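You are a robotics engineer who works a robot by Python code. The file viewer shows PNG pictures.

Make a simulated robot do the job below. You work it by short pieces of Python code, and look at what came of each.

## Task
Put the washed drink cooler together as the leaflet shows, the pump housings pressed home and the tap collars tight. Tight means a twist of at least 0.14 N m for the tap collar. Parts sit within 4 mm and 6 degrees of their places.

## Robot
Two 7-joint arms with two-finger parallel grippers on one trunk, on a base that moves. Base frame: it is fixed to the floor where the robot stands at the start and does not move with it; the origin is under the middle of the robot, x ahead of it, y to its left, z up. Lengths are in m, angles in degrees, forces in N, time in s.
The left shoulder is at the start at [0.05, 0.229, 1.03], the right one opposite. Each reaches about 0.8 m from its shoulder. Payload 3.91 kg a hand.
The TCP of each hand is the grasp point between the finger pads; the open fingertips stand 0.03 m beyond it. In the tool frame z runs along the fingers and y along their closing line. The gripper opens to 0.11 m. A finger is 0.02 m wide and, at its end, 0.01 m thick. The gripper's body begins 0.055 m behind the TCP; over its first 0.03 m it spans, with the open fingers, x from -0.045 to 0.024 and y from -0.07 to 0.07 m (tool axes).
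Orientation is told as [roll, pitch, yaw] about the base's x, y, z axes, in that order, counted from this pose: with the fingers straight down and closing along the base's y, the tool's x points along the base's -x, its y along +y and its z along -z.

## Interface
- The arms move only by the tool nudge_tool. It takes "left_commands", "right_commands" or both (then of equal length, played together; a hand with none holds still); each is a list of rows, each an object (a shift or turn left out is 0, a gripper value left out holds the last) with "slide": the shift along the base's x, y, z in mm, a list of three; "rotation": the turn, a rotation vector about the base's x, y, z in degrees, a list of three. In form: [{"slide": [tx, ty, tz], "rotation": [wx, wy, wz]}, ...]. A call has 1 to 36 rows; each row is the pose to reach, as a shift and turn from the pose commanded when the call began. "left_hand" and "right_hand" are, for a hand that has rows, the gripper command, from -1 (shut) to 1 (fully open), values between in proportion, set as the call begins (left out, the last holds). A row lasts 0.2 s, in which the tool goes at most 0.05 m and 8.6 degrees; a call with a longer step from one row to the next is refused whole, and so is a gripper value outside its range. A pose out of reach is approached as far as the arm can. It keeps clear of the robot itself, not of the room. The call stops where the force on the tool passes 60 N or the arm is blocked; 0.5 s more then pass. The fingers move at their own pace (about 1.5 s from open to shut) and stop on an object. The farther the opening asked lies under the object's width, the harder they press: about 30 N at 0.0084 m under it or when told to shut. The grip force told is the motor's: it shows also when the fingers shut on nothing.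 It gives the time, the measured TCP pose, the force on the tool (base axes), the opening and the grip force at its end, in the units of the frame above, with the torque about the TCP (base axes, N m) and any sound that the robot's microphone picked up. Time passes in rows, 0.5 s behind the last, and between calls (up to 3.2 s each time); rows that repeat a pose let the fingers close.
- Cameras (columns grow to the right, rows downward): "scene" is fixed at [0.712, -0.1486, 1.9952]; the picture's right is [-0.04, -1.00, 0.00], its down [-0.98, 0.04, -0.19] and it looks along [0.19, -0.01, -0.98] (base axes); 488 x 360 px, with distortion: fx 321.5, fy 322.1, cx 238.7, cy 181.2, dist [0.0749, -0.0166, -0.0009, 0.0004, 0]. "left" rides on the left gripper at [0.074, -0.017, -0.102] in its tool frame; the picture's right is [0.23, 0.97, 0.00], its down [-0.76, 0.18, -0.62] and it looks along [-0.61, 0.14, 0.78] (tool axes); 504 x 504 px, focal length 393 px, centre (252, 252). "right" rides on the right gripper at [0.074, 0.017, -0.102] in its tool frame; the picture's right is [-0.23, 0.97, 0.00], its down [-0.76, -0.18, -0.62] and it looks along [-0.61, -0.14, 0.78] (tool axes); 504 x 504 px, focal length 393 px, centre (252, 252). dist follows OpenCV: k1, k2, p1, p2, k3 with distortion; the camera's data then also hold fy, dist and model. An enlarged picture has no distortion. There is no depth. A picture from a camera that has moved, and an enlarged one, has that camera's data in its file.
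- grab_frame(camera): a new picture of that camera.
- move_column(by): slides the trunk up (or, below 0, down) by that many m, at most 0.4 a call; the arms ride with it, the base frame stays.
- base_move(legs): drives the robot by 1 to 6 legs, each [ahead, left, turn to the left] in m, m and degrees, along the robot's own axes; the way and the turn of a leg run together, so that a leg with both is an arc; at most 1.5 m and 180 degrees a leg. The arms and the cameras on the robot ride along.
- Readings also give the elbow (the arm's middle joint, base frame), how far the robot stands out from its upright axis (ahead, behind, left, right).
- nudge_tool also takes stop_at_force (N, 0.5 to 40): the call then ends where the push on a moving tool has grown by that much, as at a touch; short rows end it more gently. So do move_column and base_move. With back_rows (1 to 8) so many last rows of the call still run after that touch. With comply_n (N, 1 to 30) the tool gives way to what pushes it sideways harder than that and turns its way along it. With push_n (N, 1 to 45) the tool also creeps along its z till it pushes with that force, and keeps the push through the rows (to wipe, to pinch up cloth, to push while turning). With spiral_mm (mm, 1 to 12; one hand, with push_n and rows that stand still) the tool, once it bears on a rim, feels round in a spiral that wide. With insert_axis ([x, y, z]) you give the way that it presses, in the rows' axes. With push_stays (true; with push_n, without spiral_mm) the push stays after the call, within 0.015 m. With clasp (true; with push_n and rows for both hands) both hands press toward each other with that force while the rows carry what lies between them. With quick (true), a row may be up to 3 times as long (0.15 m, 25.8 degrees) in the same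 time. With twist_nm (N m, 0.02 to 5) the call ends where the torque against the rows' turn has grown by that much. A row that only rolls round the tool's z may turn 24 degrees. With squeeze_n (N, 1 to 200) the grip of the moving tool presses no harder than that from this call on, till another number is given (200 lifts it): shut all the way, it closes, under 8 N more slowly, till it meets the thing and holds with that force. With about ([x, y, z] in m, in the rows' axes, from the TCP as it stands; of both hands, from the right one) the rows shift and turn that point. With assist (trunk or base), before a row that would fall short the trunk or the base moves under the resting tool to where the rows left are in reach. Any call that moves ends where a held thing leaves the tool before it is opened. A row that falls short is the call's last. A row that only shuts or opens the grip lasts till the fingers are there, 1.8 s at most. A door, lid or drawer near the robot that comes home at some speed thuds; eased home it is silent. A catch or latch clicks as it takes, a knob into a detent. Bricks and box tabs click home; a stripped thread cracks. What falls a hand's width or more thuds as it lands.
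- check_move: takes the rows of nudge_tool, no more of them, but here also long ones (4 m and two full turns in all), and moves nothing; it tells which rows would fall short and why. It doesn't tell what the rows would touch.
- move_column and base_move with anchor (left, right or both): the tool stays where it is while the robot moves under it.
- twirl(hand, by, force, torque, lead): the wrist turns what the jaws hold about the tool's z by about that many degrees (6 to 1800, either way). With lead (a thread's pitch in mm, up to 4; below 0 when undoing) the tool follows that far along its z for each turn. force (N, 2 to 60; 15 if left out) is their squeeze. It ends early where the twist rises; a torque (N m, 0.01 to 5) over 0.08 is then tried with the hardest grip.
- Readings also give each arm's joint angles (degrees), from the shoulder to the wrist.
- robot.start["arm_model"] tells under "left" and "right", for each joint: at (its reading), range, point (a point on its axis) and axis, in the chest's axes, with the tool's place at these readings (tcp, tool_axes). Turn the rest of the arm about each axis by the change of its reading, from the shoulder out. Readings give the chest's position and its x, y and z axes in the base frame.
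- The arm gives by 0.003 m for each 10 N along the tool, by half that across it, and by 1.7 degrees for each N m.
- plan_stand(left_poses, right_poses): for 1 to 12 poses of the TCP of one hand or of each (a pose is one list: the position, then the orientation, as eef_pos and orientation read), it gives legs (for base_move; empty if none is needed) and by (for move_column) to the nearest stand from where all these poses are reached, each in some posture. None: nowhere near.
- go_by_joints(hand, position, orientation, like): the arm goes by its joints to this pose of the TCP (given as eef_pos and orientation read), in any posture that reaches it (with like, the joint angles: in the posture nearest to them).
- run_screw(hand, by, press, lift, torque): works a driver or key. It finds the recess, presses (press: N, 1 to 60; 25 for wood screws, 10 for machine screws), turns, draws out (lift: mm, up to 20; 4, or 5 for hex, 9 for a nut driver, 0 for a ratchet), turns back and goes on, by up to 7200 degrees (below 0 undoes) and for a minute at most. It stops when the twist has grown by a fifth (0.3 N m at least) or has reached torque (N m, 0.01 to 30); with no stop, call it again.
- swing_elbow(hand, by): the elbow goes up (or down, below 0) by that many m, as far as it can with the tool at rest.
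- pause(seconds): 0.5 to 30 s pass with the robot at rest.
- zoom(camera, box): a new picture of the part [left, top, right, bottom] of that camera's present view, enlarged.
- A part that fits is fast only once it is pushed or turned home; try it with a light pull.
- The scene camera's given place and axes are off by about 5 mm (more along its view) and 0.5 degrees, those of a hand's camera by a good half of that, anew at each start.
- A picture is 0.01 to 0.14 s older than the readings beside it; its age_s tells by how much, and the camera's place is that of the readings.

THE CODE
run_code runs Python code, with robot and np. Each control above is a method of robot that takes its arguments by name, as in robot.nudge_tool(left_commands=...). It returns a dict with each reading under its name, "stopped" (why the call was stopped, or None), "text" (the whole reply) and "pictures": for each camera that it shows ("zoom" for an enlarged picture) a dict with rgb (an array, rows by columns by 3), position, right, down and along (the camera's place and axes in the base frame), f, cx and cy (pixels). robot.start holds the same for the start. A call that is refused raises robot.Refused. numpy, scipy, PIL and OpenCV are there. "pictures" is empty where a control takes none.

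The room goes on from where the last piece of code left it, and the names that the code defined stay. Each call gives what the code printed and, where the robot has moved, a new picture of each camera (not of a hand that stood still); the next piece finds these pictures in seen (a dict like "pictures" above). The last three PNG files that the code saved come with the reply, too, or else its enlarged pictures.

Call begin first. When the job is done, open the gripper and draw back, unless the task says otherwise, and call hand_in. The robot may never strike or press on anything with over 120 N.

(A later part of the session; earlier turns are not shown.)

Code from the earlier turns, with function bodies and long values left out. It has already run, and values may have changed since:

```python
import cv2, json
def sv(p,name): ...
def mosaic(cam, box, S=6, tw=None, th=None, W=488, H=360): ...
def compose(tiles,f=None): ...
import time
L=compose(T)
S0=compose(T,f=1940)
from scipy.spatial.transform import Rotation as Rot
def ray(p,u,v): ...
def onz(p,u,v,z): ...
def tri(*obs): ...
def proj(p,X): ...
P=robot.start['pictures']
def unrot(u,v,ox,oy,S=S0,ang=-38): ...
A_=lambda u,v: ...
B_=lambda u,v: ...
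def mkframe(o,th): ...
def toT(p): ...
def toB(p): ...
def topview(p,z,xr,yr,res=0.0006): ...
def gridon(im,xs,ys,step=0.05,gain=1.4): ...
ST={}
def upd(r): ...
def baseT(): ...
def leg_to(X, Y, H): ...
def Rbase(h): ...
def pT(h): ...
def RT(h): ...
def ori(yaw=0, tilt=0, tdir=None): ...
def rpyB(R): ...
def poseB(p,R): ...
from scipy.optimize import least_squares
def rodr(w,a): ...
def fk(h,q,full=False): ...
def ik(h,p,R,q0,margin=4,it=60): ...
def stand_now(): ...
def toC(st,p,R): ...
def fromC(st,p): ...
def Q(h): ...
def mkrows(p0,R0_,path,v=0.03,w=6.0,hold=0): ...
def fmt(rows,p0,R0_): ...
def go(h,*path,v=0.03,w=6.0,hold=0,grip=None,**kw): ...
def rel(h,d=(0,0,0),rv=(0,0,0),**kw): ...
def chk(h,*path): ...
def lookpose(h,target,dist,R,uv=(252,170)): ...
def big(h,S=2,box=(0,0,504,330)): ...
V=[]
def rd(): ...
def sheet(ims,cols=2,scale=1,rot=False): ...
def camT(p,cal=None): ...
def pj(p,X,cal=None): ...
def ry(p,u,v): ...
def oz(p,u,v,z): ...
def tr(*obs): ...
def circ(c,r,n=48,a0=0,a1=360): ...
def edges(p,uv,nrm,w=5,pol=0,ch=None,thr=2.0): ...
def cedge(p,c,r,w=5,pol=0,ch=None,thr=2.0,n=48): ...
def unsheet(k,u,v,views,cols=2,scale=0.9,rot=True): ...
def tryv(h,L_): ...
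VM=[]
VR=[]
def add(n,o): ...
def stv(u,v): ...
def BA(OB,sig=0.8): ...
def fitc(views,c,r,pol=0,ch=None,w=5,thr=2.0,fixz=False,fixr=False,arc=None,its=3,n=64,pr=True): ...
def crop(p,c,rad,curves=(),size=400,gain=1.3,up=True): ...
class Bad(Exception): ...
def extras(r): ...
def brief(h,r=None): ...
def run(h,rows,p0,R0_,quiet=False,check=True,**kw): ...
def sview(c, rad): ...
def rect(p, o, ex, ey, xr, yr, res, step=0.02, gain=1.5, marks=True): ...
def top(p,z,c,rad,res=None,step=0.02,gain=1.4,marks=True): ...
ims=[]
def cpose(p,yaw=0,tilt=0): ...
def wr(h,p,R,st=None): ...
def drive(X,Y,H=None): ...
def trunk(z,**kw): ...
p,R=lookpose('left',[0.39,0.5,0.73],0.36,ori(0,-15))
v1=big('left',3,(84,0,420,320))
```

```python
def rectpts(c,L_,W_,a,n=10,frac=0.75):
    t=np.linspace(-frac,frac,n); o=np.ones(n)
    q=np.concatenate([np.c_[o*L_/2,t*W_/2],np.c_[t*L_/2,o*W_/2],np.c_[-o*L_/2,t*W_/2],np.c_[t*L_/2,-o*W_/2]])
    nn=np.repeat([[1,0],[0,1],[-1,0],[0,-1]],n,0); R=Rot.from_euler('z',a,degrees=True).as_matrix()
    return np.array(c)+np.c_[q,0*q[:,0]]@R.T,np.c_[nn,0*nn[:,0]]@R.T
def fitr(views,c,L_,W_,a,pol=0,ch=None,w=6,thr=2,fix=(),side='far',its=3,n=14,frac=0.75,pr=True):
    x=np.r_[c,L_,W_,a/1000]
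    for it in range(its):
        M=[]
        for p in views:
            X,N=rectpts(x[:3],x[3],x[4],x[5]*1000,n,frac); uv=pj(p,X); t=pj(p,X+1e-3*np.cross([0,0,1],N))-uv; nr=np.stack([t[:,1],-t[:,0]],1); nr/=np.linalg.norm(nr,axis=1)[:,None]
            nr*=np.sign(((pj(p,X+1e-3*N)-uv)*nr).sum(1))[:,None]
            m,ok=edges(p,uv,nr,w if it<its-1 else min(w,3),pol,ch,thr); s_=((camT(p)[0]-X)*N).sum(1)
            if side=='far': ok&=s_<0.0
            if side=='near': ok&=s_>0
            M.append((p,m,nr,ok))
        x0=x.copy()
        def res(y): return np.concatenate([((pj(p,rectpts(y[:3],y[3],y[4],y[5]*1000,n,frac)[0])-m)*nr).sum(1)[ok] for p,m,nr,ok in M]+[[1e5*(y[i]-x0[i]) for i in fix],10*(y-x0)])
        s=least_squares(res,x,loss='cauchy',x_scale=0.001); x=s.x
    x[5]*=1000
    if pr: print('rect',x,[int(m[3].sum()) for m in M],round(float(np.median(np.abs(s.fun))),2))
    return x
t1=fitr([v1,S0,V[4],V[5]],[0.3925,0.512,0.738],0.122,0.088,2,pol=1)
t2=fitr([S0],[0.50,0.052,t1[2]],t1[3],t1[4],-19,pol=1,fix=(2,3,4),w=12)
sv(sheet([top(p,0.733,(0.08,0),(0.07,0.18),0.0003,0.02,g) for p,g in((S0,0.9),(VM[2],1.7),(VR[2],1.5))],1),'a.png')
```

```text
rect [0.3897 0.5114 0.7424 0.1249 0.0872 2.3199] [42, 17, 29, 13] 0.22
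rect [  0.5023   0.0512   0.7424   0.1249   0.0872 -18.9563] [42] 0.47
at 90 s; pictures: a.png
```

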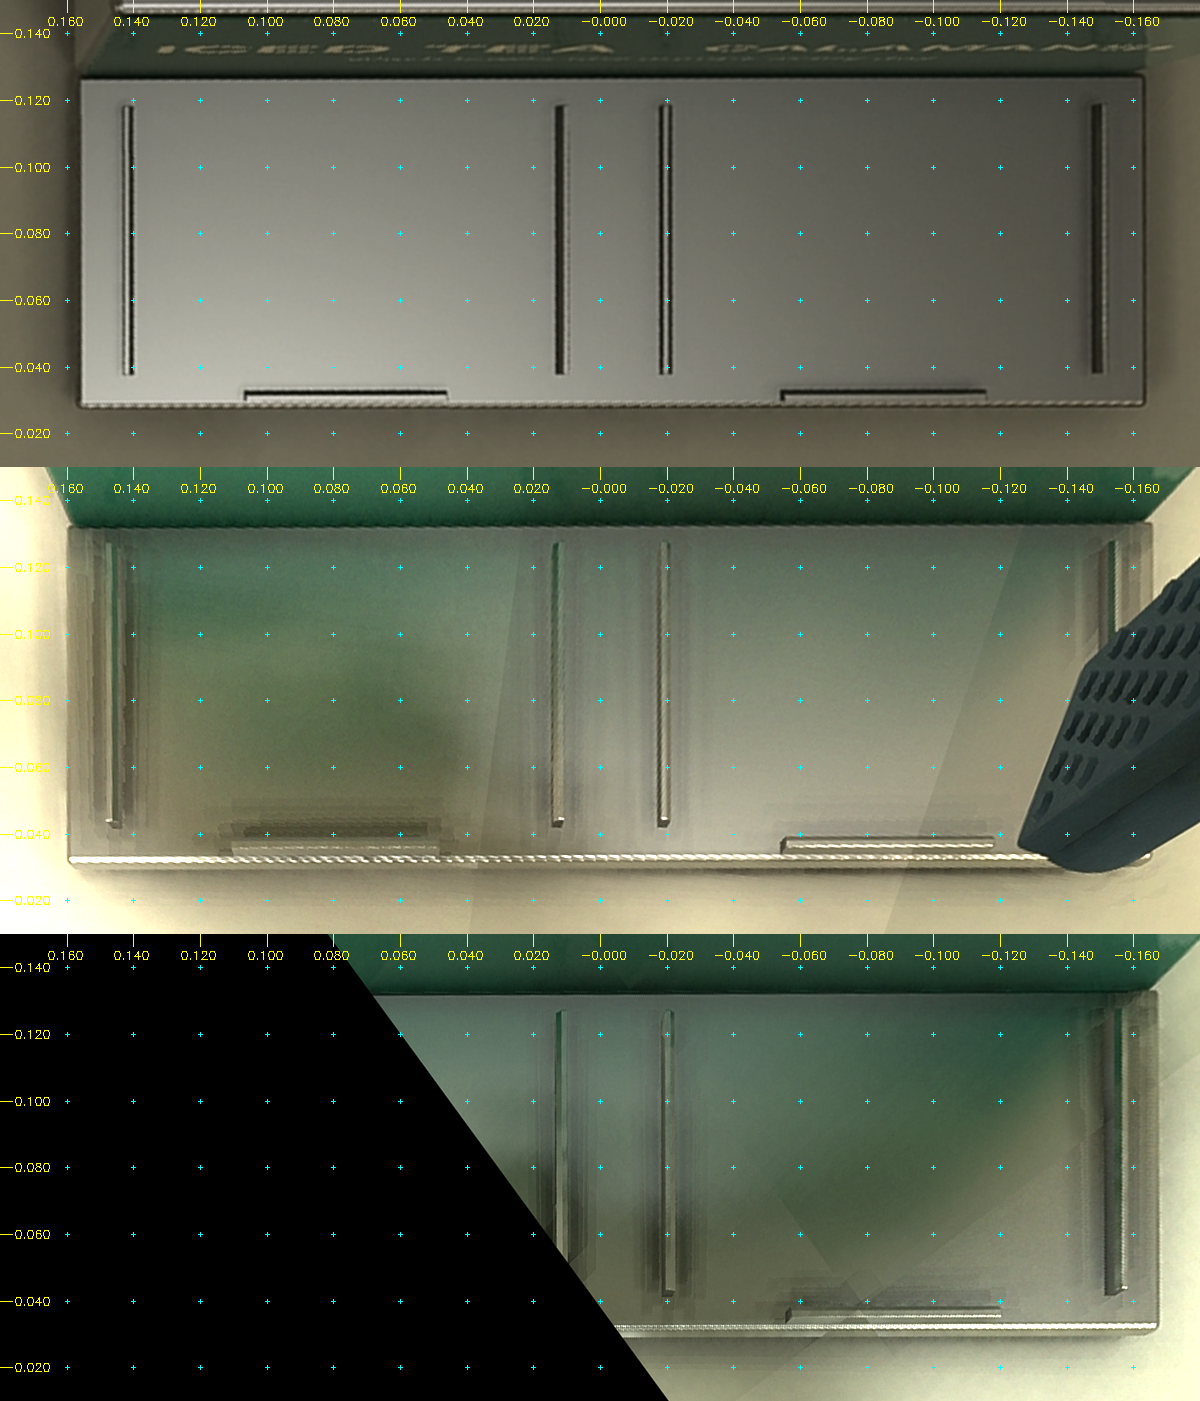

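```python
# bowl 1 rim
b1=fitr([V[0],V[1],V[2],V[3],V[4],V[5],S0,v1],[0.207,0.369,0.885],0.198,0.139,0,w=14,thr=0.8,side='far',its=4,pol=1)
print('leaflet shelf',tr(stv(754,240),(P['left']|{'cam':'left'},0,0))[1] if 0 else '')
ims=[crop(p,[0.207,0.369,0.85],0.16,[rectpts(b1[:3],b1[3],b1[4],b1[5],20,0.9)[0]],500) for p in (V[0],V[3],V[5])]
sv(sheet(ims,3),'a.png')
print(oz(*stv(710,290),0.722),[oz(*stv(754,240),z) for z in(0.85,0.9,0.95)])
```

```text
rect [0.2081 0.3687 0.8703 0.2008 0.1395 0.1062] [10, 11, 18, 44, 20, 29, 25, 0] 0.46
leaflet shelf 
[0.5181 0.1524 0.722 ] [array([0.5   , 0.1316, 0.85  ]), array([0.4793, 0.1354, 0.9   ]), array([0.4586, 0.1393, 0.95  ])]
at 90 s; pictures: a.png
```

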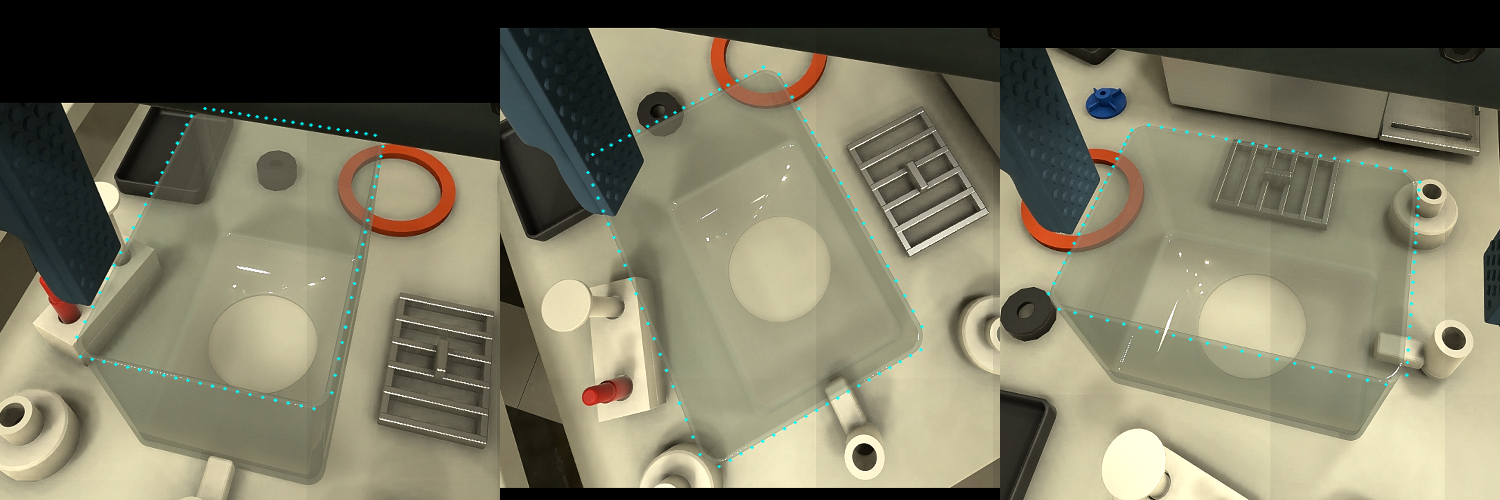

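```python
ZT=0.722
W={}
def box(n,c,L_,W_,z0,z1,a=0): W[n]=('b',np.array([c[0],c[1],(z0+z1)/2]),np.array([L_/2,W_/2,(z1-z0)/2]),Rot.from_euler('z',a,degrees=True).as_matrix())
def cyl(n,c,r,z0,z1): W[n]=('c',np.array([c[0],c[1],(z0+z1)/2]),np.array([r,(z1-z0)/2]),None)
box('table',(0.36,0),0.72,1.17,0.69,ZT); box('wall',(0.83,0),0.2,4,0,2.5)
box('nbL',(0.37,1.19),0.72,1.2,0.7,0.80); box('nbR',(0.37,-1.19),0.72,1.2,0.7,0.80); box('nbRstuff',(0.3,-0.85),0.55,0.4,0.8,0.84)
box('mach',(0.238,-0.0015),0.224,0.32,ZT,0.908); box('shelf',(0.077,-0.0015),0.1,0.32,ZT,0.742); box('fence',(0.339,-0.0015),0.014,0.29,0.9,0.935)
for s,y in(('L',0.0785),('R',-0.081)): cyl('dome'+s,(0.2322,y),0.043,0.9,0.935); cyl('pin'+s,(0.2322,y),0.003,0.93,0.957)
box('leaf0',(0.61,0.36),0.2,0.45,ZT,0.9); box('leaf1',(0.60,0.35),0.24,0.46,0.84,0.95); box('leaf2',(0.63,0.35),0.2,0.46,0.95,1.05); box('leaf3',(0.66,0.35),0.14,0.46,1.05,1.25)
box('bowl1',(0.208,0.3687),0.2,0.14,ZT,0.872); cyl('tap1',(0.0605,0.3688),0.014,ZT,0.783)
box('bowl2',(0.323,-0.463),0.2,0.14,ZT,0.872,5); cyl('tap2',(0.4737,-0.4517),0.014,ZT,0.783)
cyl('hA',(0.0793,0.240),0.029,ZT,0.775); cyl('hB',(0.0955,0.506),0.029,ZT,0.775)
cyl('tube1',(0.238,0.497),0.017,ZT,0.834); cyl('tube2',(0.0726,-0.328),0.017,ZT,0.834)
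cyl('red1',(0.181,0.516),0.008,ZT,0.80); cyl('red2',(0.083,-0.272),0.008,ZT,0.80)
box('stand1',(0.208,0.506),0.1,0.04,ZT,0.752,-19); box('stand2',(0.078,-0.298),0.04,0.1,ZT,0.752,-11)
cyl('col1',(0.386,0.405),0.021,ZT,0.742); cyl('col2',(0.617,-0.272),0.021,ZT,0.742)
cyl('imp1',(0.425,0.163),0.022,ZT,0.742); cyl('imp2',(0.62,0.016),0.022,ZT,0.742)
cyl('ring1',(0.395,0.2853),0.057,ZT,0.73); cyl('ring2',(0.613,-0.40),0.057,ZT,0.73)
box('lid1',(0.273,-0.284),0.206,0.146,ZT,0.733); box('lid2',(0.53,-0.13),0.206,0.146,ZT,0.733,-15)
box('lidh1',(0.273,-0.284),0.06,0.02,ZT,0.755); box('lidh2',(0.53,-0.13),0.06,0.02,ZT,0.755,-15)
box('grid1',(0.216,0.23),0.112,0.078,ZT,0.745); box('grid2',(0.467,-0.293),0.112,0.078,ZT,0.745)
box('tray1',t1,0.124,0.087,ZT,0.742,t1[5]); box('tray2',t2,0.124,0.087,ZT,0.742,t2[5])
def sd(o,X):
    k,c,hh,R=o; d=X-c
    q=np.abs(d@R)-hh if k=='b' else np.stack([np.hypot(d[:,0],d[:,1]),np.abs(d[:,2])],1)-hh
    return np.linalg.norm(np.maximum(q,0),axis=1)+np.minimum(q.max(1),0)
def gridpts(xr,yr,zr,s=0.011):
    g=[np.linspace(a,b,max(2,int(np.ceil((b-a)/s))+1)) for a,b in(xr,yr,zr)]; return np.stack(np.meshgrid(*g),-1).reshape(-1,3)
BODY=np.concatenate([gridpts((-0.045,0.024),(-0.07,0.07),(-0.085,-0.055)),gridpts((-0.03,0.03),(-0.065,0.065),(-0.105,-0.085))])
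def handpts(h,wd):
    s=-1 if h=='left' else 1; f=[]
    for g in(1,-1):
        for zr,t in(((0.0,0.03),0.011),((-0.055,0),0.017)):
            a=gridpts((-0.01,0.01),(wd/2,wd/2+t),zr); a[:,1]*=g; f.append(a)
    f=np.concatenate(f)
    sph=np.array([[0.08,0.018*s,-0.112],[0.05,0.012*s,-0.122],[0,0,-0.125],[0,0,-0.155],[0,0,-0.19]]); rr=[0.024,0.016,0.042,0.042,0.048]
    return {'fing':(f,np.zeros(len(f))),'body':(BODY,np.zeros(len(BODY))),'cam':(sph[:2],np.array(rr[:2])),'wrist':(sph[2:],np.array(rr[2:]))}
def clear(h,rows,wd=None,skip=(),st=None,q0=None,lim=0.02,arm=True):
    wd=ST[h+'_gripper_width'] if wd is None else wd; HP=handpts(h,wd); out={}; st=st or stand_now(); q=Q(h) if q0 is None else q0
    for p,R in rows:
        parts={k:(p+x@R.T,r) for k,(x,r) in HP.items()}
        if arm:
            q,e=ik(h,*toC(st,p,R),q,margin=0.5,it=15); pts=fromC(st,fk(h,q,True)[2]); t=np.linspace(0,1,8)[:,None]
            parts['fore']=(pts[3]*(1-t)+pts[5]*t,np.linspace(0.055,0.038,8)); parts['upper']=(pts[1]*(1-t)+pts[3]*t,np.full(8,0.06))
        for n,o in W.items():
            if n in skip or sd(o,p[None])[0]>0.9: continue
            for k,(X,r) in parts.items():
                d=float((sd(o,X)-r).min())
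                if d<lim and d<out.get((k,n),9): out[(k,n)]=round(d,4)
    return out
def go(h,*path,v=0.03,w=6.0,hold=0,grip=None,skip=(),tol=0.003,**kw):
    p0,R0_=pT(h),RT(h); rows=mkrows(p0,R0_,path,v,w,hold)
    if grip is not None: kw[h+'_hand']=float(np.clip(grip/0.055-1,-1,1))
    if skip!='all':
        c=clear(h,mkrows(p0,R0_,path,0.02,8),wd=None if grip is None else max(grip,ST[h+'_gripper_width']),skip=skip,lim=0.008)
        if c: print('near',c)
        if any(d<tol for d in c.values()): raise Bad('clearance')
    return run(h,rows,p0,R0_,**kw)
def grip(h,wd,n=8,**kw):
    r=upd(robot.nudge_tool(**{h+'_commands':[{}]*n,h+'_hand':float(np.clip(wd/0.055-1,-1,1))},**kw)); brief(h); return r
def tipTCP(tip,R): return np.array(tip)-0.03*R[:,2]
R=ori(t1[5],-10); Rz=Rot.from_euler('z',t1[5],degrees=True).as_matrix()
tip=np.array([*t1[:2],ZT+0.007])+Rz@[0.008,-0.0436+0.002,0]; g=tipTCP(tip,R); print(g)
for zc in(1.2,1.1,1.05): st=(*stand_now()[:3],zc); print(zc,wr('left',g,R,st),clear('left',[(g,R)],0.026,st=st,q0=None))
```

```text
[0.4046 0.4704 0.7585]
1.2 (0.646, -0.254) {('fing', 'table'): 0.0053, ('body', 'leaf1'): 0.0146, ('wrist', 'leaf1'): -0.0056, ('cam', 'bowl1'): 0.0171, ('fing', 'tray1'): -0.0087}
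1.1 (0.614, -0.154) {('fing', 'table'): 0.0053, ('body', 'leaf1'): 0.0146, ('wrist', 'leaf1'): -0.0056, ('fore', 'leaf1'): 0.0068, ('cam', 'bowl1'): 0.0171, ('fing', 'tray1'): -0.0087}
1.05 (0.603, -0.104) {('fing', 'table'): 0.0053, ('body', 'leaf1'): 0.0146, ('wrist', 'leaf1'): -0.0056, ('fore', 'leaf1'): 0.0045, ('cam', 'bowl1'): 0.0171, ('fing', 'tray1'): -0.0087}
at 90 s; pictures: none, as the robot has not moved
```

```python
go('left',([0.25,0.45,1.08],ori(0,0)),([0.25,0.36,1.10],ori(0,25)),hold=2,skip=('leaf1',)); v2=big('left',2)
sv(v2['rgb'][::-1,::-1],'a.png'); L['cam']='scene'
```

```text
left p=[0.2497 0.3582 1.1003] F=[ 0.1 -0.2  0.6] M=[ 0.04 -0.   -0.01] w=0.1098 g=0.0
at 92 s; pictures: scene, left, a.png
```

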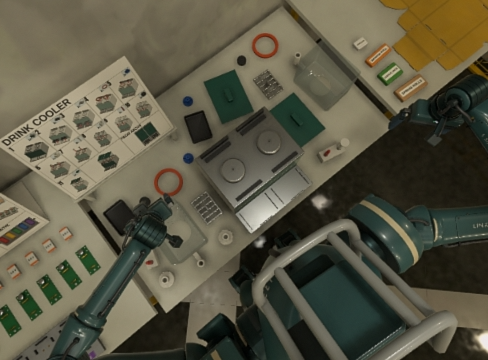

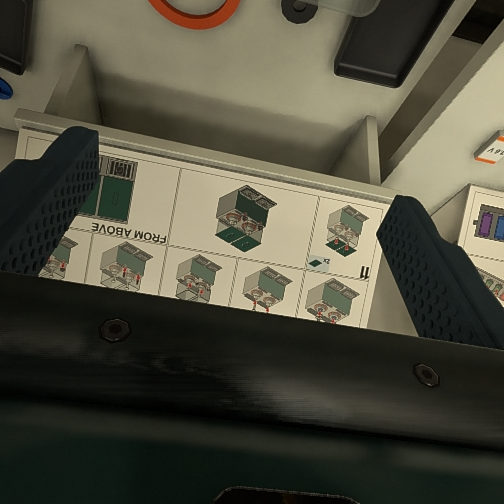

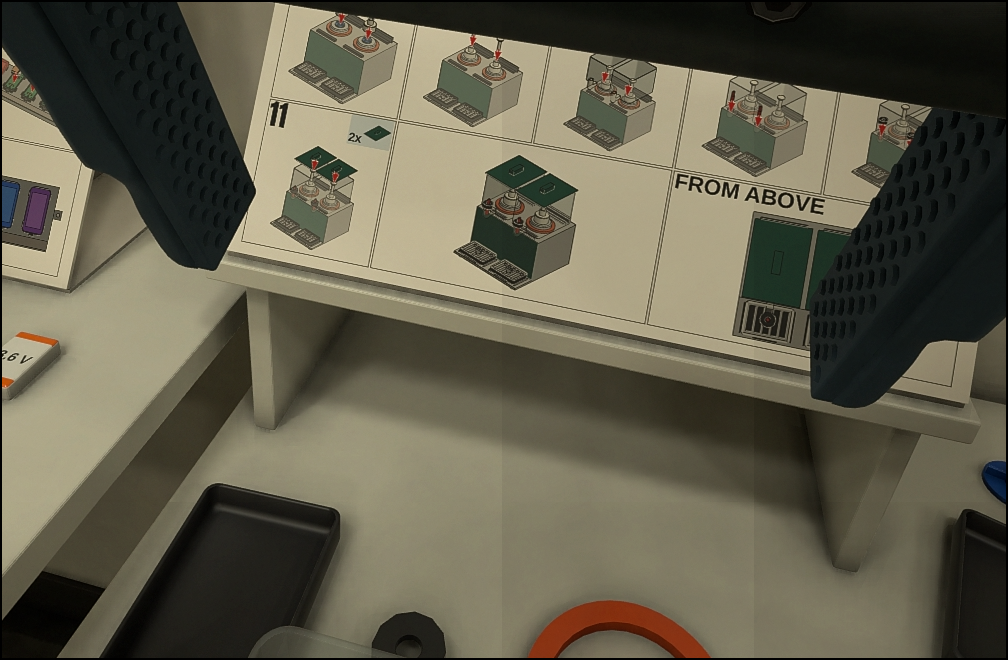

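```python
def fl(p,u,v): H,W_=p['rgb'].shape[:2]; return (p,W_-1-u,H-1-v)
def Lr(u,v):
    H,W_=L['rgb'].shape[:2]; a=np.radians(32); x=u-1684/2; y=v-1576/2
    return (L,np.cos(a)*x+np.sin(a)*y+W_/2,-np.sin(a)*x+np.cos(a)*y+H/2)
print('shelf corner',*tr(fl(v2,979,423),Lr(1174,953)))
print('leaflet low',*tr(fl(v2,964,403),Lr(1161,937)))
print('row2 line',*tr(fl(v2,672,169),Lr(850,822)))
print('nb edge',[oz(*fl(v2,120,408),z) for z in(0.79,0.8,0.81)],[oz(*stv(55,700),z) for z in(0.79,0.8,0.81)])
```

```text
shelf corner [0.492  0.1358 0.8802] [2.1 2.1]
leaflet low [0.5007 0.1425 0.8844] [1.6 1.6]
row2 line [0.5451 0.3122 0.9674] [1.7 1.7]
nb edge [array([0.4484, 0.6105, 0.79  ]), array([0.4401, 0.6033, 0.8   ]), array([0.4319, 0.5962, 0.81  ])] [array([0.2196, 0.5885, 0.79  ]), array([0.218 , 0.5854, 0.8   ]), array([0.2163, 0.5824, 0.81  ])]
at 92 s; pictures: none, as the robot has not moved
```

```python
for k in('leaf0','leaf1','leaf2','leaf3'): W.pop(k)
def xb(n,x0,x1,y0,y1,z0,z1): box(n,((x0+x1)/2,(y0+y1)/2),x1-x0,y1-y0,z0,z1)
xb('lshelf',0.49,0.72,0.132,0.575,0.865,0.886); xb('leg1',0.516,0.72,0.145,0.162,ZT,0.87); xb('leg2',0.516,0.72,0.54,0.56,ZT,0.87)
xb('leaf1',0.498,0.72,0.138,0.57,0.886,0.93); xb('leaf2',0.52,0.72,0.138,0.57,0.93,0.98); xb('leaf3',0.546,0.72,0.138,0.57,0.98,1.05); xb('leaf4',0.583,0.72,0.138,0.57,1.05,1.25)
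xb('nbL',0.01,0.72,0.586,1.8,0.7,0.815)
go('left',([0.22,0.42,1.10],ori(0,0)))
drive(-0.2,0.22,-20); trunk(1.2)
R=ori(t1[5],-5); tip=np.array([*t1[:2],ZT+0.007])+Rz@[0.008,-0.0436+0.002,0]; g=tipTCP(tip,R); print(g,wr('left',g,R))
go('left',(g+[0,0,0.2],R),grip=0.03)
go('left',(g+[0,0,0.035],R),hold=2); print(Q('left'),toT(ST['left_elbow']))
def zm(h,c,rad):
    # one enlarged picture round a table point
    p=robot.grab_frame(camera=h)['pictures'][h]; p['cam']=h; u,v=pj(p,c); o,Rc=camT(p); hp=max(42,min(252,p['f']*rad/((np.array(c)-o)@Rc[:,2])))
    u=np.clip(u,hp,504-hp); v=np.clip(v,hp,504-hp)
    z=robot.zoom(camera=h,box=[float(u-hp),float(v-hp),float(u+hp),float(v+hp)])['pictures']['zoom']; z['cam']=h; z['p']=pT(h); z['R']=RT(h); return z
v3=zm('left',tip+[0,0.02,0.013],0.08)
def show(p,curves=(),gain=1.3,scale=1):
    im=cv2.resize(np.clip(p['rgb']*gain,0,255).astype(np.uint8),None,fx=scale,fy=scale,interpolation=cv2.INTER_CUBIC)
    for C in curves:
        for q in pj(p,np.atleast_2d(C)):
            q=(q+0.5)*scale-0.5
            if np.abs(q).max()<3000: cv2.circle(im,(int(round(q[0]*4)),int(round(q[1]*4))),4,(0,255,255),-1,cv2.LINE_AA,2)
    return im[::-1,::-1] if p['cam']!='scene' else im
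def tipsT(h):
    w=ST[h+'_gripper_width']/2; return pT(h)+np.array([[x,y,z] for x in(-0.01,0.01) for y in(-w,w) for z in (0.03,0.02,0.01,0)])@RT(h).T
sv(show(v3,[rectpts(t1[:3],t1[3],t1[4],t1[5])[0],tipsT('left')],1.5,1.5),'a.png')
```

```text
left p=[0.2201 0.4218 1.0994] F=[-0.3 -0.4  0.1] M=[ 0.   -0.01 -0.01] w=0.1098 g=0.0  
stopped in leg 1: the robot was blocked (the scanner: something stands in the base's way); the commanded pose is now the measured one ['stops so far: 1', "stopped in leg 1: the robot was blocked (the scanner: something stands in the base's way); the commanded pose is now the measured one"]
Traceback (most recent call last):
  File "code27", line 8, in <module>
    drive(-0.2,0.22,-20); trunk(1.2)
    ~~~~~^^^^^^^^^^^^^^^
  File "code21", line 11, in drive
    if r['stopped'] or extras(r): print(r['stopped'],extras(r)); raise Bad('base')
                                                                 ^^^^^^^^^^^^^^^^^
Bad: base
at 99 s; pictures: scene, right, left
```

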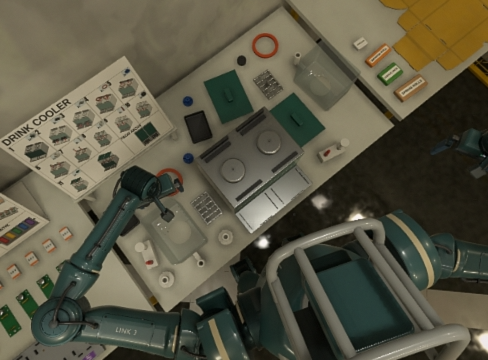

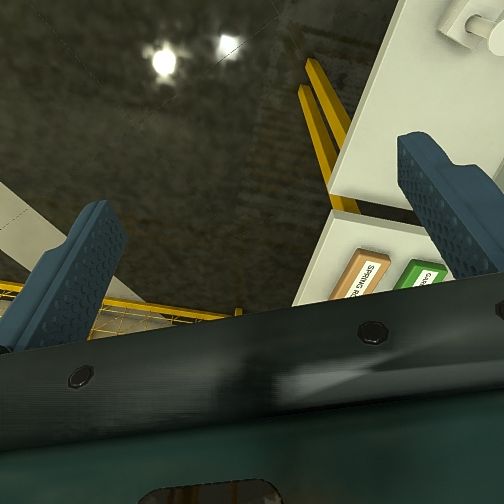

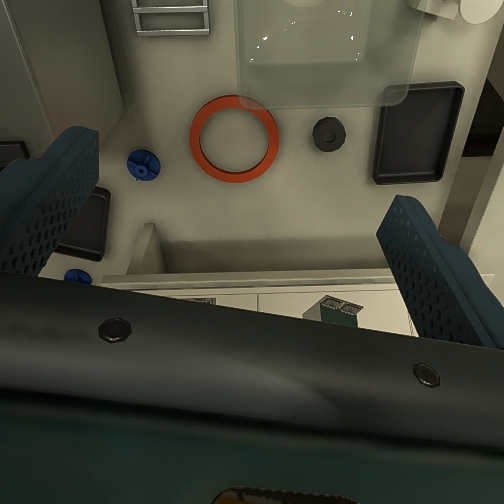

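```python
print(ST['text']); print(stand_now())
def ps(h,poses):
    r=robot.plan_stand(**{h+'_poses':[poseB(*x) for x in poses]})
    if r.get('legs') is None: return None
    x,y,a=baseT()
    for f,l,t in r['legs']:
        c,s=np.cos(np.radians(a)),np.sin(np.radians(a)); x+=c*f-s*l; y+=s*f+c*l; a+=t
    return np.round([x,y,a,ST['chest position'][2]+r['by']],3)
R=ori(t1[5],-5); g=tipTCP(tip,R)
print('tray1',ps('left',[(g,R)]))
for tl in(0,15,30,45): print(tl,'imp2 L',ps('left',[([0.62,0.016,0.755],ori(-20,tl))]),'R',ps('right',[([0.62,0.016,0.755],ori(20,tl))]),'col2',ps('left',[([0.617,-0.272,0.755],ori(0,tl))]),ps('right',[([0.617,-0.272,0.755],ori(0,tl))]))
```

```text
t: 98.5
left_eef_pos: [0.857, 0.0703, 1.0994]
left_orientation: [0.1, 0.1, 21.8]
left_contact_force: [1.0, -0.1, 0.9]
left_moment: [-0.02, 0.0, 0.01]
left_gripper_width: 0.1098
left_grip_force: 0.0
left_joint angles: [110.8, 57.1, -107.9, 111.7, 100.3, -85.9, 52.0]
left_elbow: [0.5915, 0.2058, 1.309]
right_eef_pos: [0.9217, -0.7505, 1.1467]
right_orientation: [-0.1, 0.0, -27.6]
right_contact_force: [-0.7, 1.0, -0.8]
right_moment: [0.01, -0.01, 0.0]
right_gripper_width: 0.1101
right_grip_force: 0.0
right_joint angles: [80.5, 127.6, -68.4, 120.8, -77.7, 99.2, -135.1]
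right_elbow: [0.6351, -0.8189, 1.2877]
trunk travel left (down, up): [-0.47, 0.033]
robot x, y, heading: [0.5649, -0.3217, 22.1]
stands out: [0.471, 0.295, 0.547, 0.585]
chest position: [0.563, -0.3251, 1.2499]
chest axes: [[0.926, 0.3775, 0.0], [-0.3775, 0.926, 0.0], [0.0, 0.0, 1.0]]
stops so far: 1
stopped in leg 1: the robot was blocked (the scanner: something stands in the base's way); the commanded pose is now the measured one
(np.float64(-0.19833523868338318), np.float64(0.16843244452074846), np.float64(-14.180007144785108), 1.2499)
tray1 [ -0.198   0.168 -29.18    1.05 ]
0 imp2 L [ -0.162   0.005 -74.18    0.85 ] R [-0.162  0.005 75.82   0.85 ] col2 None None
15 imp2 L [ -0.162   0.005 -74.18    0.85 ] R [-0.162  0.005 75.82   0.85 ] col2 [ -0.199  -0.141 -74.18    0.95 ] [-0.199 -0.141 45.82   0.95 ]
30 imp2 L [ -0.162   0.005 -74.18    0.85 ] R [-0.162  0.005 75.82   0.85 ] col2 [ -0.199  -0.141 -74.18    0.95 ] [-0.199 -0.141 45.82   0.95 ]
45 imp2 L [ -0.198   0.168 -74.18    0.95 ] R [-0.198  0.168 45.82   0.85 ] col2 [ -0.181  -0.068 -74.18    0.85 ] [-0.199 -0.141 45.82   0.95 ]
at 99 s; pictures: scene
```

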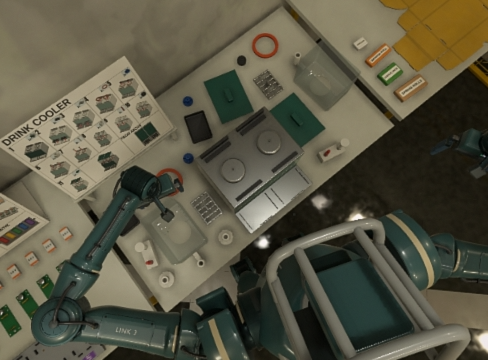

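```python
st=stand_now()
go('left',cpose([0.42,0.2,-0.12],-60,0),cpose([0.40,0.05,-0.12],-120,0),cpose([0.36,0.02,-0.10],-180,15),hold=2,w=8)
vf=robot.grab_frame(camera='left')['pictures']['left']; vf['cam']='left'
go('right',cpose([0.17,-0.53,-0.10],-130,0),cpose([0.15,-0.53,-0.10],-210,0),cpose([0.12,-0.52,-0.10],-260,12),hold=2,w=8)
vs=robot.grab_frame(camera='right')['pictures']['right']; vs['cam']='right'
st=stand_now(); Rc=Rot.from_euler('z',st[2],degrees=True).as_matrix()
sv(sheet([rect(vf,fromC(st,[0.0,0,0]),[0,0,1],Rc[:,1],(-0.9,-0.05),(-0.35,0.35),0.0012,0.1,2.5),rect(vs,fromC(st,[0,-0.12,0]),[0,0,1],Rc[:,0],(-0.9,-0.05),(-0.35,0.35),0.0012,0.1,2.5)]),'a.png')
```

```text
left p=[0.1558 0.099  1.1505] F=[-0.8  0.3  0.5] M=[-0.   -0.04  0.02] w=0.1098 g=0.1  ['stops so far: 1']
Traceback (most recent call last):
  File "code29", line 5, in <module>
    go('right',cpose([0.17,-0.53,-0.10],-130,0),cpose([0.15,-0.53,-0.10],-210,0),cpose([0.12,-0.52,-0.10],-260,12),hold=2,w=8)
    ~~^^^^^^^^^^^^^^^^^^^^^^^^^^^^^^^^^^^^^^^^^^^^^^^^^^^^^^^^^^^^^^^^^^^^^^^^^^^^^^^^^^^^^^^^^^^^^^^^^^^^^^^^^^^^^^^^^^^^^^^^
  File "code24", line 59, in go
    return run(h,rows,p0,R0_,**kw)
  File "code18", line 13, in run
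    if 'every row is in reach' not in c['text']: raise Bad(c['text'])
                                                 ^^^^^^^^^^^^^^^^^^^^
Bad: right hand would fall short: row 24, 25, 26, 27, 28, 29, 30 (row 24: joint 6, 7 at its end (1 is at the shoulder); short by 0.002 m and 141.0 degrees; another posture of the arm reaches the last pose; with assist the robot looks for a place from which the rows are in reach)
at 104 s; pictures: scene, left
```

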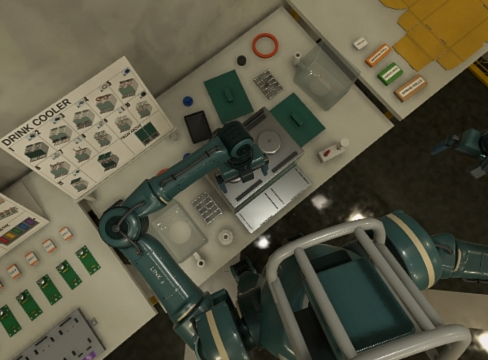

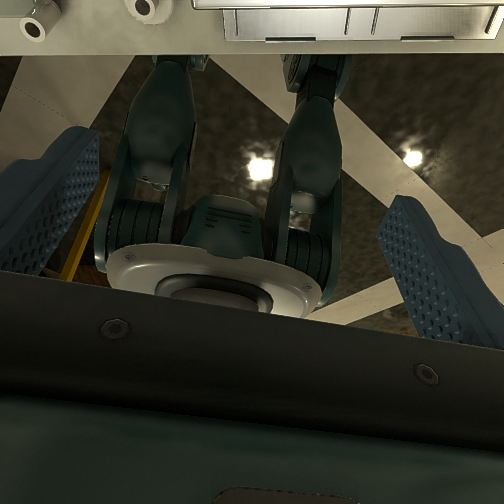

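```python
def extras(r): return [l for l in r['text'].split('\n') if not l.startswith(('t:','left_','right_','trunk travel','robot x','stands out','chest ','left joints allow','right joints allow','stops so far'))]
def run(h,rows,p0,R0_,quiet=False,check=True,**kw):
    while rows:
        n=0
        while n<min(36,len(rows)) and Rot.from_matrix(rows[n][1]@R0_.T).magnitude()<np.radians(165): n+=1
        ch,rows=rows[:n],rows[n:]; cm={h+'_commands':fmt(ch,p0,R0_)}
        if check:
            c=robot.check_move(**cm)
            if 'every row is in reach' not in c['text']: raise Bad(c['text'])
        r=upd(robot.nudge_tool(**cm,**kw)); p0,R0_=ch[-1]
        if r['stopped'] or any('out of reach' in l for l in extras(r)): break
    if not quiet or r['stopped'] or extras(r): brief(h,r)
    if any('out of reach' in l for l in extras(r)): raise Bad('short')
    if r['stopped'] and not any(k in kw for k in('stop_at_force','twist_nm','spiral_mm')): raise Bad('stopped')
    return r
def gf(h): p=robot.grab_frame(camera=h)['pictures'][h]; p['cam']=h; return p
go('right',cpose([0.17,-0.53,-0.10],-120,0),cpose([0.1,-0.56,-0.10],-180,20),hold=2,w=8); vb=gf('right')
go('right',cpose([0.15,-0.53,-0.10],-210,0),cpose([0.12,-0.52,-0.10],-260,12),hold=2,w=8); vs=gf('right')
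st=stand_now(); Rc=Rot.from_euler('z',st[2],degrees=True).as_matrix()
sv(sheet([rect(vf,fromC(st,[0.0,0,0]),[0,0,1],Rc[:,1],(-0.9,-0.05),(-0.35,0.35),0.0012,0.1,2.5),rect(vs,fromC(st,[0,-0.12,0]),[0,0,1],Rc[:,0],(-0.9,-0.05),(-0.35,0.35),0.0012,0.1,2.5),show(vb,gain=1.5)],3),'a.png')
```

```text
right p=[-0.2402 -0.3988  1.1512] F=[-0.3 -0.4  0.1] M=[-0.01  0.01 -0.01] w=0.1101 g=0.0  
right p=[-0.2074 -0.365   1.1489] F=[-0.6  0.5  0. ] M=[ 0.04 -0.02 -0.03] w=0.1101 g=0.0  
Traceback (most recent call last):
  File "code30", line 21, in <module>
    sv(sheet([rect(vf,fromC(st,[0.0,0,0]),[0,0,1],Rc[:,1],(-0.9,-0.05),(-0.35,0.35),0.0012,0.1,2.5),rect(vs,fromC(st,[0,-0.12,0]),[0,0,1],Rc[:,0],(-0.9,-0.05),(-0.35,0.35),0.0012,0.1,2.5),show(vb,gain=1.5)],3),'a.png')
                                                                                                                                                                                            ^^^^
NameError: name 'show' is not defined
at 111 s; pictures: scene, right
```

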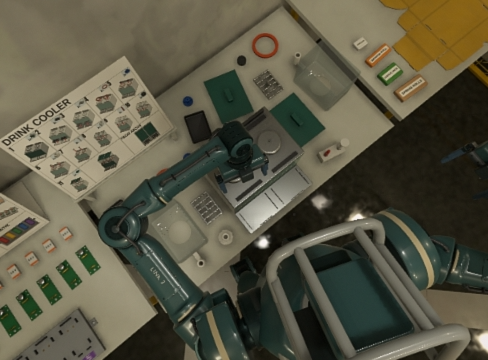

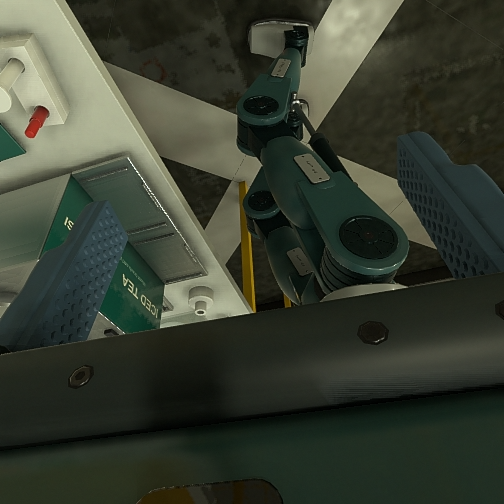

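```python
def zm(h,c,rad):
    p=gf(h); u,v=pj(p,c); o,Rc=camT(p); hp=max(42,min(252,p['f']*rad/((np.array(c)-o)@Rc[:,2])))
    u=np.clip(u,hp,504-hp); v=np.clip(v,hp,504-hp)
    z=robot.zoom(camera=h,box=[float(u-hp),float(v-hp),float(u+hp),float(v+hp)])['pictures']['zoom']; z['cam']=h; z['p']=pT(h); z['R']=RT(h); return z
def show(p,curves=(),gain=1.3,scale=1):
    im=cv2.resize(np.clip(p['rgb']*gain,0,255).astype(np.uint8),None,fx=scale,fy=scale,interpolation=cv2.INTER_CUBIC)
    for C in curves:
        for q in pj(p,np.atleast_2d(C)):
            q=(q+0.5)*scale-0.5
            if np.abs(q).max()<3000: cv2.circle(im,(int(round(q[0]*4)),int(round(q[1]*4))),4,(0,255,255),-1,cv2.LINE_AA,2)
    return im[::-1,::-1] if p['cam']!='scene' else im
def tipsT(h):
    w=ST[h+'_gripper_width']/2; return pT(h)+np.array([[x,y,z] for x in(-0.01,0.01) for y in(-w,w) for z in (0.03,0.02,0.01,0)])@RT(h).T
sv(sheet([rect(vf,fromC(st,[0.0,0,0]),[0,0,1],Rc[:,1],(-0.9,-0.15),(-0.3,0.3),0.0012,0.1,2.5),rect(vs,fromC(st,[0,-0.17,0]),[0,0,1],Rc[:,0],(-0.9,-0.15),(-0.3,0.3),0.0012,0.1,2.5),show(vb,gain=1.5)],3),'a.png')
```

```text
at 111 s; pictures: a.png
```

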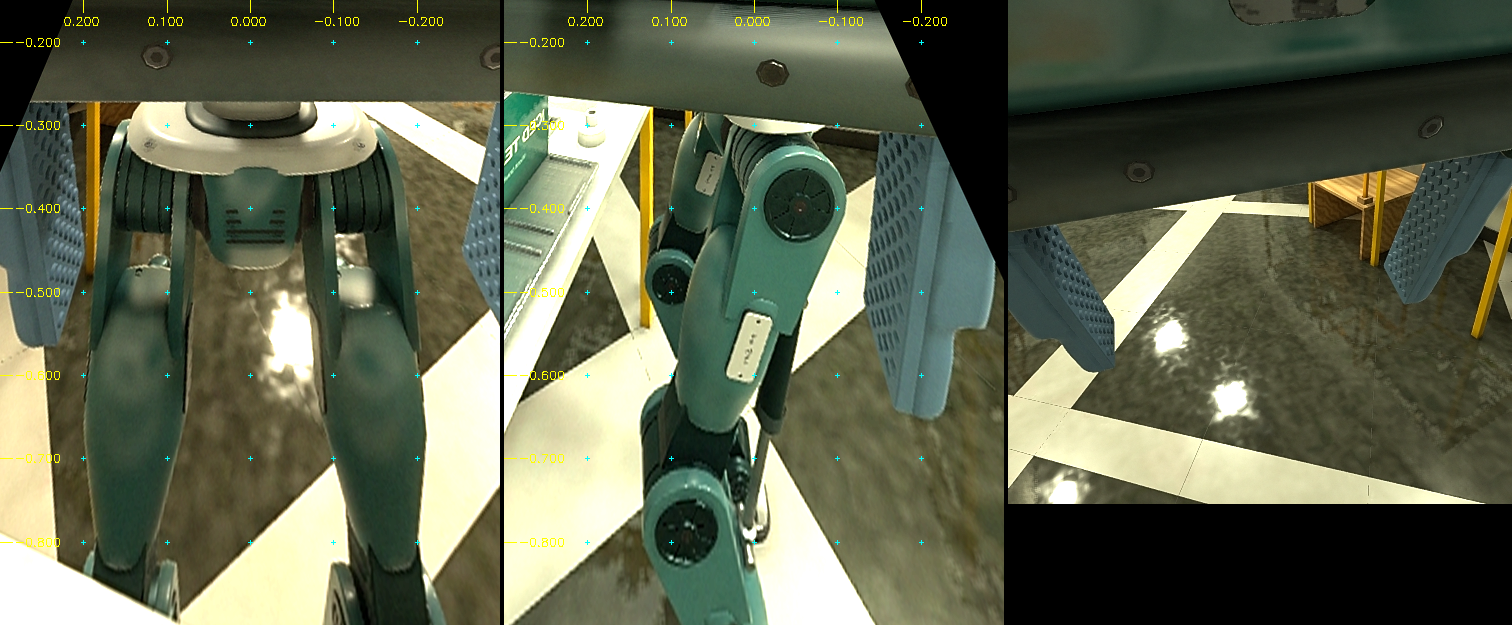

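```python
t0=time.time()
for z in(1.45,1.15,1.05,0.95):
    last=None
    for X in np.arange(0.66,0.92,0.03):
        s=ps('left',[([X,0.0,z],ori(0,90))])
        if s is None: break
        if last is None or (s!=last).any(): print(z,round(X,2),s)
        last=s
    print(z,'none from',round(X,2))
print(time.time()-t0)
```

```text
code28:4: UserWarning: Gimbal lock detected. Setting third angle to zero since it is not possible to uniquely determine all angles.
  r=robot.plan_stand(**{h+'_poses':[poseB(*x) for x in poses]})
1.45 0.66 [ -0.253  -0.05  -74.18    1.25 ]
1.45 none from 0.72
1.15 0.66 [ -0.198   0.168 -74.18    1.05 ]
1.15 none from 0.78
1.05 0.66 [ -0.198   0.168 -74.18    1.05 ]
1.05 0.78 [ -0.162   0.005 -74.18    0.85 ]
1.05 none from 0.81
0.95 0.66 [ -0.198   0.168 -74.18    1.05 ]
0.95 0.69 [ -0.198   0.168 -74.18    0.95 ]
0.95 0.72 [ -0.162   0.005 -74.18    0.85 ]
0.95 none from 0.84
12.4817533493042
at 111 s; pictures: scene
```

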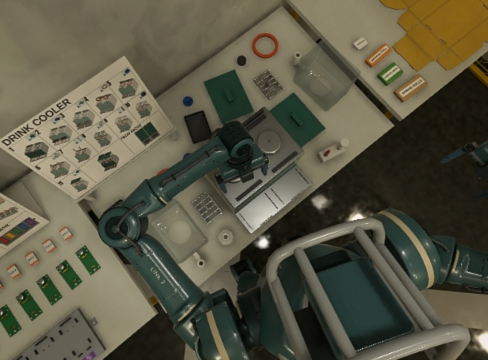

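```python
import warnings; warnings.filterwarnings('ignore')
go('right',cpose([0.15,-0.53,-0.10],-180,0),cpose([0.15,-0.53,-0.10],-110,0),cpose([0.12,-0.53,-0.10],-70,0),w=8)
go('left',cpose([0.40,0.05,-0.12],-120,0),cpose([0.42,0.2,-0.12],-60,0),([0.28,0.44,1.12],ori(0,0)),w=8,grip=0.03)
trunk(1.17)
R=ori(t1[5],-5); tip=np.array([*t1[:2],ZT+0.007])+Rz@[0.008,-0.0436+0.002,0]; g=tipTCP(tip,R); print(g,wr('left',g,R))
go('left',(g+[0,0,0.2],R))
go('left',(g+[0,0,0.035],R),hold=2); print(Q('left'),toT(ST['left_elbow']))
v3=zm('left',tip+[0,0.02,0.013],0.08)
sv(show(v3,[rectpts(t1[:3],t1[3],t1[4],t1[5])[0],tipsT('left')],1.5,1.5),'a.png')
```

```text
right p=[-0.2121 -0.3754  1.1501] F=[-0.4  0.5  0.8] M=[ 0.04 -0.02  0.02] w=0.1101 g=0.1  
left p=[0.2787 0.4398 1.1207] F=[-0.4  0.5  0.4] M=[-0.01  0.01  0.  ] w=0.0297 g=0.1  
chest 1.1699
[0.402  0.4702 0.7589] (0.566, -0.222)
left p=[0.4033 0.4696 0.9566] F=[ 0.4  0.2 -1. ] M=[ 0.   -0.01 -0.03] w=0.0297 g=0.1  
left p=[0.4017 0.4708 0.794 ] F=[-0.  -0.4 -1.6] M=[-0.   -0.02  0.  ] w=0.0297 g=0.0  
[  79.3   49.3 -111.2   56.5  102.8  -66.8   21.4] [0.1613 0.5417 1.1198]
at 128 s; pictures: scene, right, left, a.png
```

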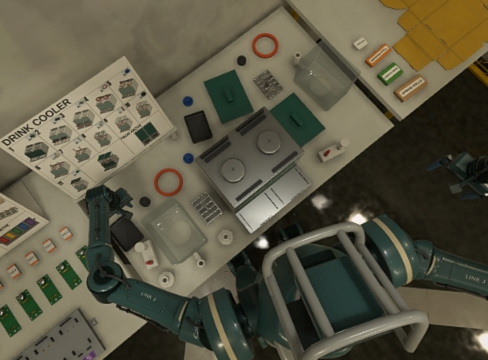

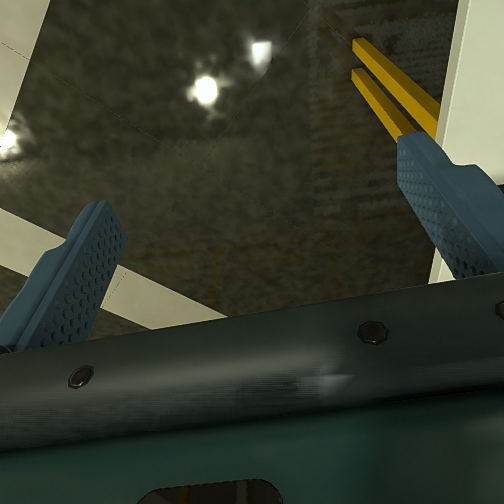

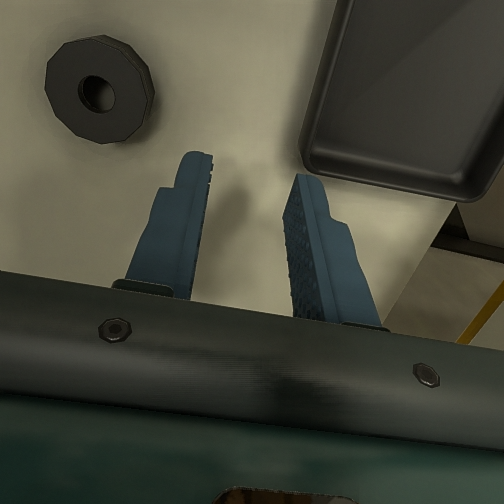

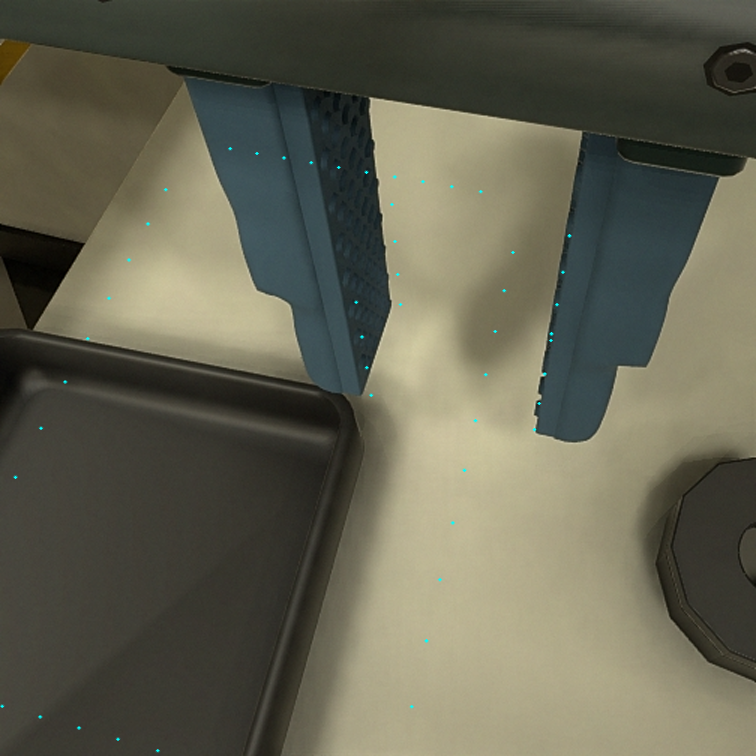

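```python
p=seen['left']; p['cam']='left'
print('collar',oz(p,97,93,0.742),'tray corners',oz(p,303,168,0.742),oz(p,487,203,0.742), camT(p)[0],pT('left'))
z=robot.zoom(camera='scene',box=[80,170,200,260])['pictures']['zoom']; z['cam']='scene'
sv(sheet([top(z,0.742,(0.36,0.46),0.14,step=0.04),top(S0,0.742,(0.36,0.46),0.14,step=0.04)]),'a.png'); print(ST['text'])
```

```text
collar [0.3847 0.4075 0.742 ] tray corners [0.3932 0.4947 0.742 ] [0.3876 0.5829 0.742 ] [0.3385 0.4532 0.9034] [0.4017 0.4708 0.794 ]
t: 127.6
left_eef_pos: [0.8697, 0.2771, 0.794]
left_orientation: [0.3, 5.3, 38.7]
left_contact_force: [0.2, -0.3, -1.6]
left_mean force: [-0.41, 0.3, -0.2]
left_moment: [0.01, -0.02, 0.0]
left_gripper_width: 0.0297
left_grip_force: 0.0
left_joint angles: [79.3, 49.3, -111.2, 56.5, 102.8, -66.8, 21.4]
left_elbow: [0.634, 0.192, 1.1198]
right_eef_pos: [0.8747, -0.7679, 1.0686]
right_orientation: [-0.2, 0.0, -47.4]
right_contact_force: [-0.6, -0.7, 0.4]
right_mean force: [-0.13, 0.09, 0.08]
right_moment: [-0.01, -0.01, -0.02]
right_gripper_width: 0.1101
right_grip_force: 0.0
right_joint angles: [84.4, 136.9, -69.7, 124.1, -77.2, 101.3, -121.2]
right_elbow: [0.5856, -0.8072, 1.1961]
left joints allow a turn about the tool's z of: [190.0, -150.0]
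trunk travel left (down, up): [-0.388, 0.115]
robot x, y, heading: [0.5649, -0.3217, 22.1]
stands out: [0.568, 0.295, 0.518, 0.577]
chest position: [0.5628, -0.3243, 1.1689]
chest axes: [[0.926, 0.3775, 0.0001], [-0.3775, 0.926, 0.0001], [-0.0001, -0.0001, 1.0]]
stops so far: 1
at 128 s; pictures: a.png
```

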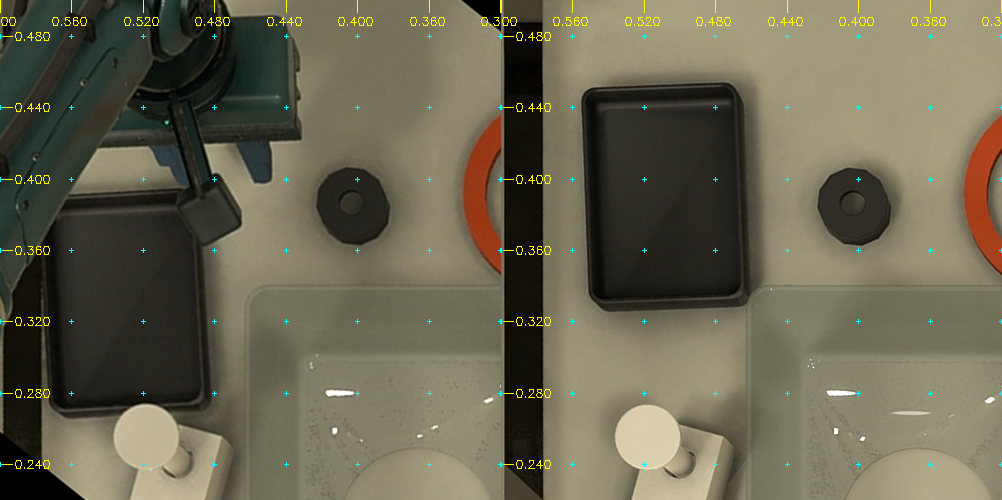

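```python
go('left',(pT('left')+[0,0,0.13],None),([0.33,0.50,0.93],ori(2,-5)),hold=2,skip=('tray1',))
v3=zm('left',[0.331,0.53,0.74],0.1)
t1n=fitr([v3],[0.331,0.53,0.7424],0.1249,0.0872,2.3,pol=1,w=25,fix=(2,3,4),side='all',its=2)
t1n=fitr([v3],t1n[:3],0.1249,0.0872,t1n[5],pol=1,w=8,fix=(2,3,4),side='far')
sv(show(v3,[rectpts(t1n[:3],t1n[3],t1n[4],t1n[5])[0]],1.5,1.2),'a.png')
```

```text
left p=[0.3295 0.4998 0.9313] F=[ 0.3  0.3 -0.3] M=[-0.   -0.02 -0.01] w=0.0297 g=0.1  
rect [0.3289 0.5324 0.7424 0.1249 0.0872 3.1396] [38] 0.19
rect [0.329  0.5324 0.7424 0.1249 0.0872 3.0424] [19] 0.07
at 130 s; pictures: scene, left, a.png
```

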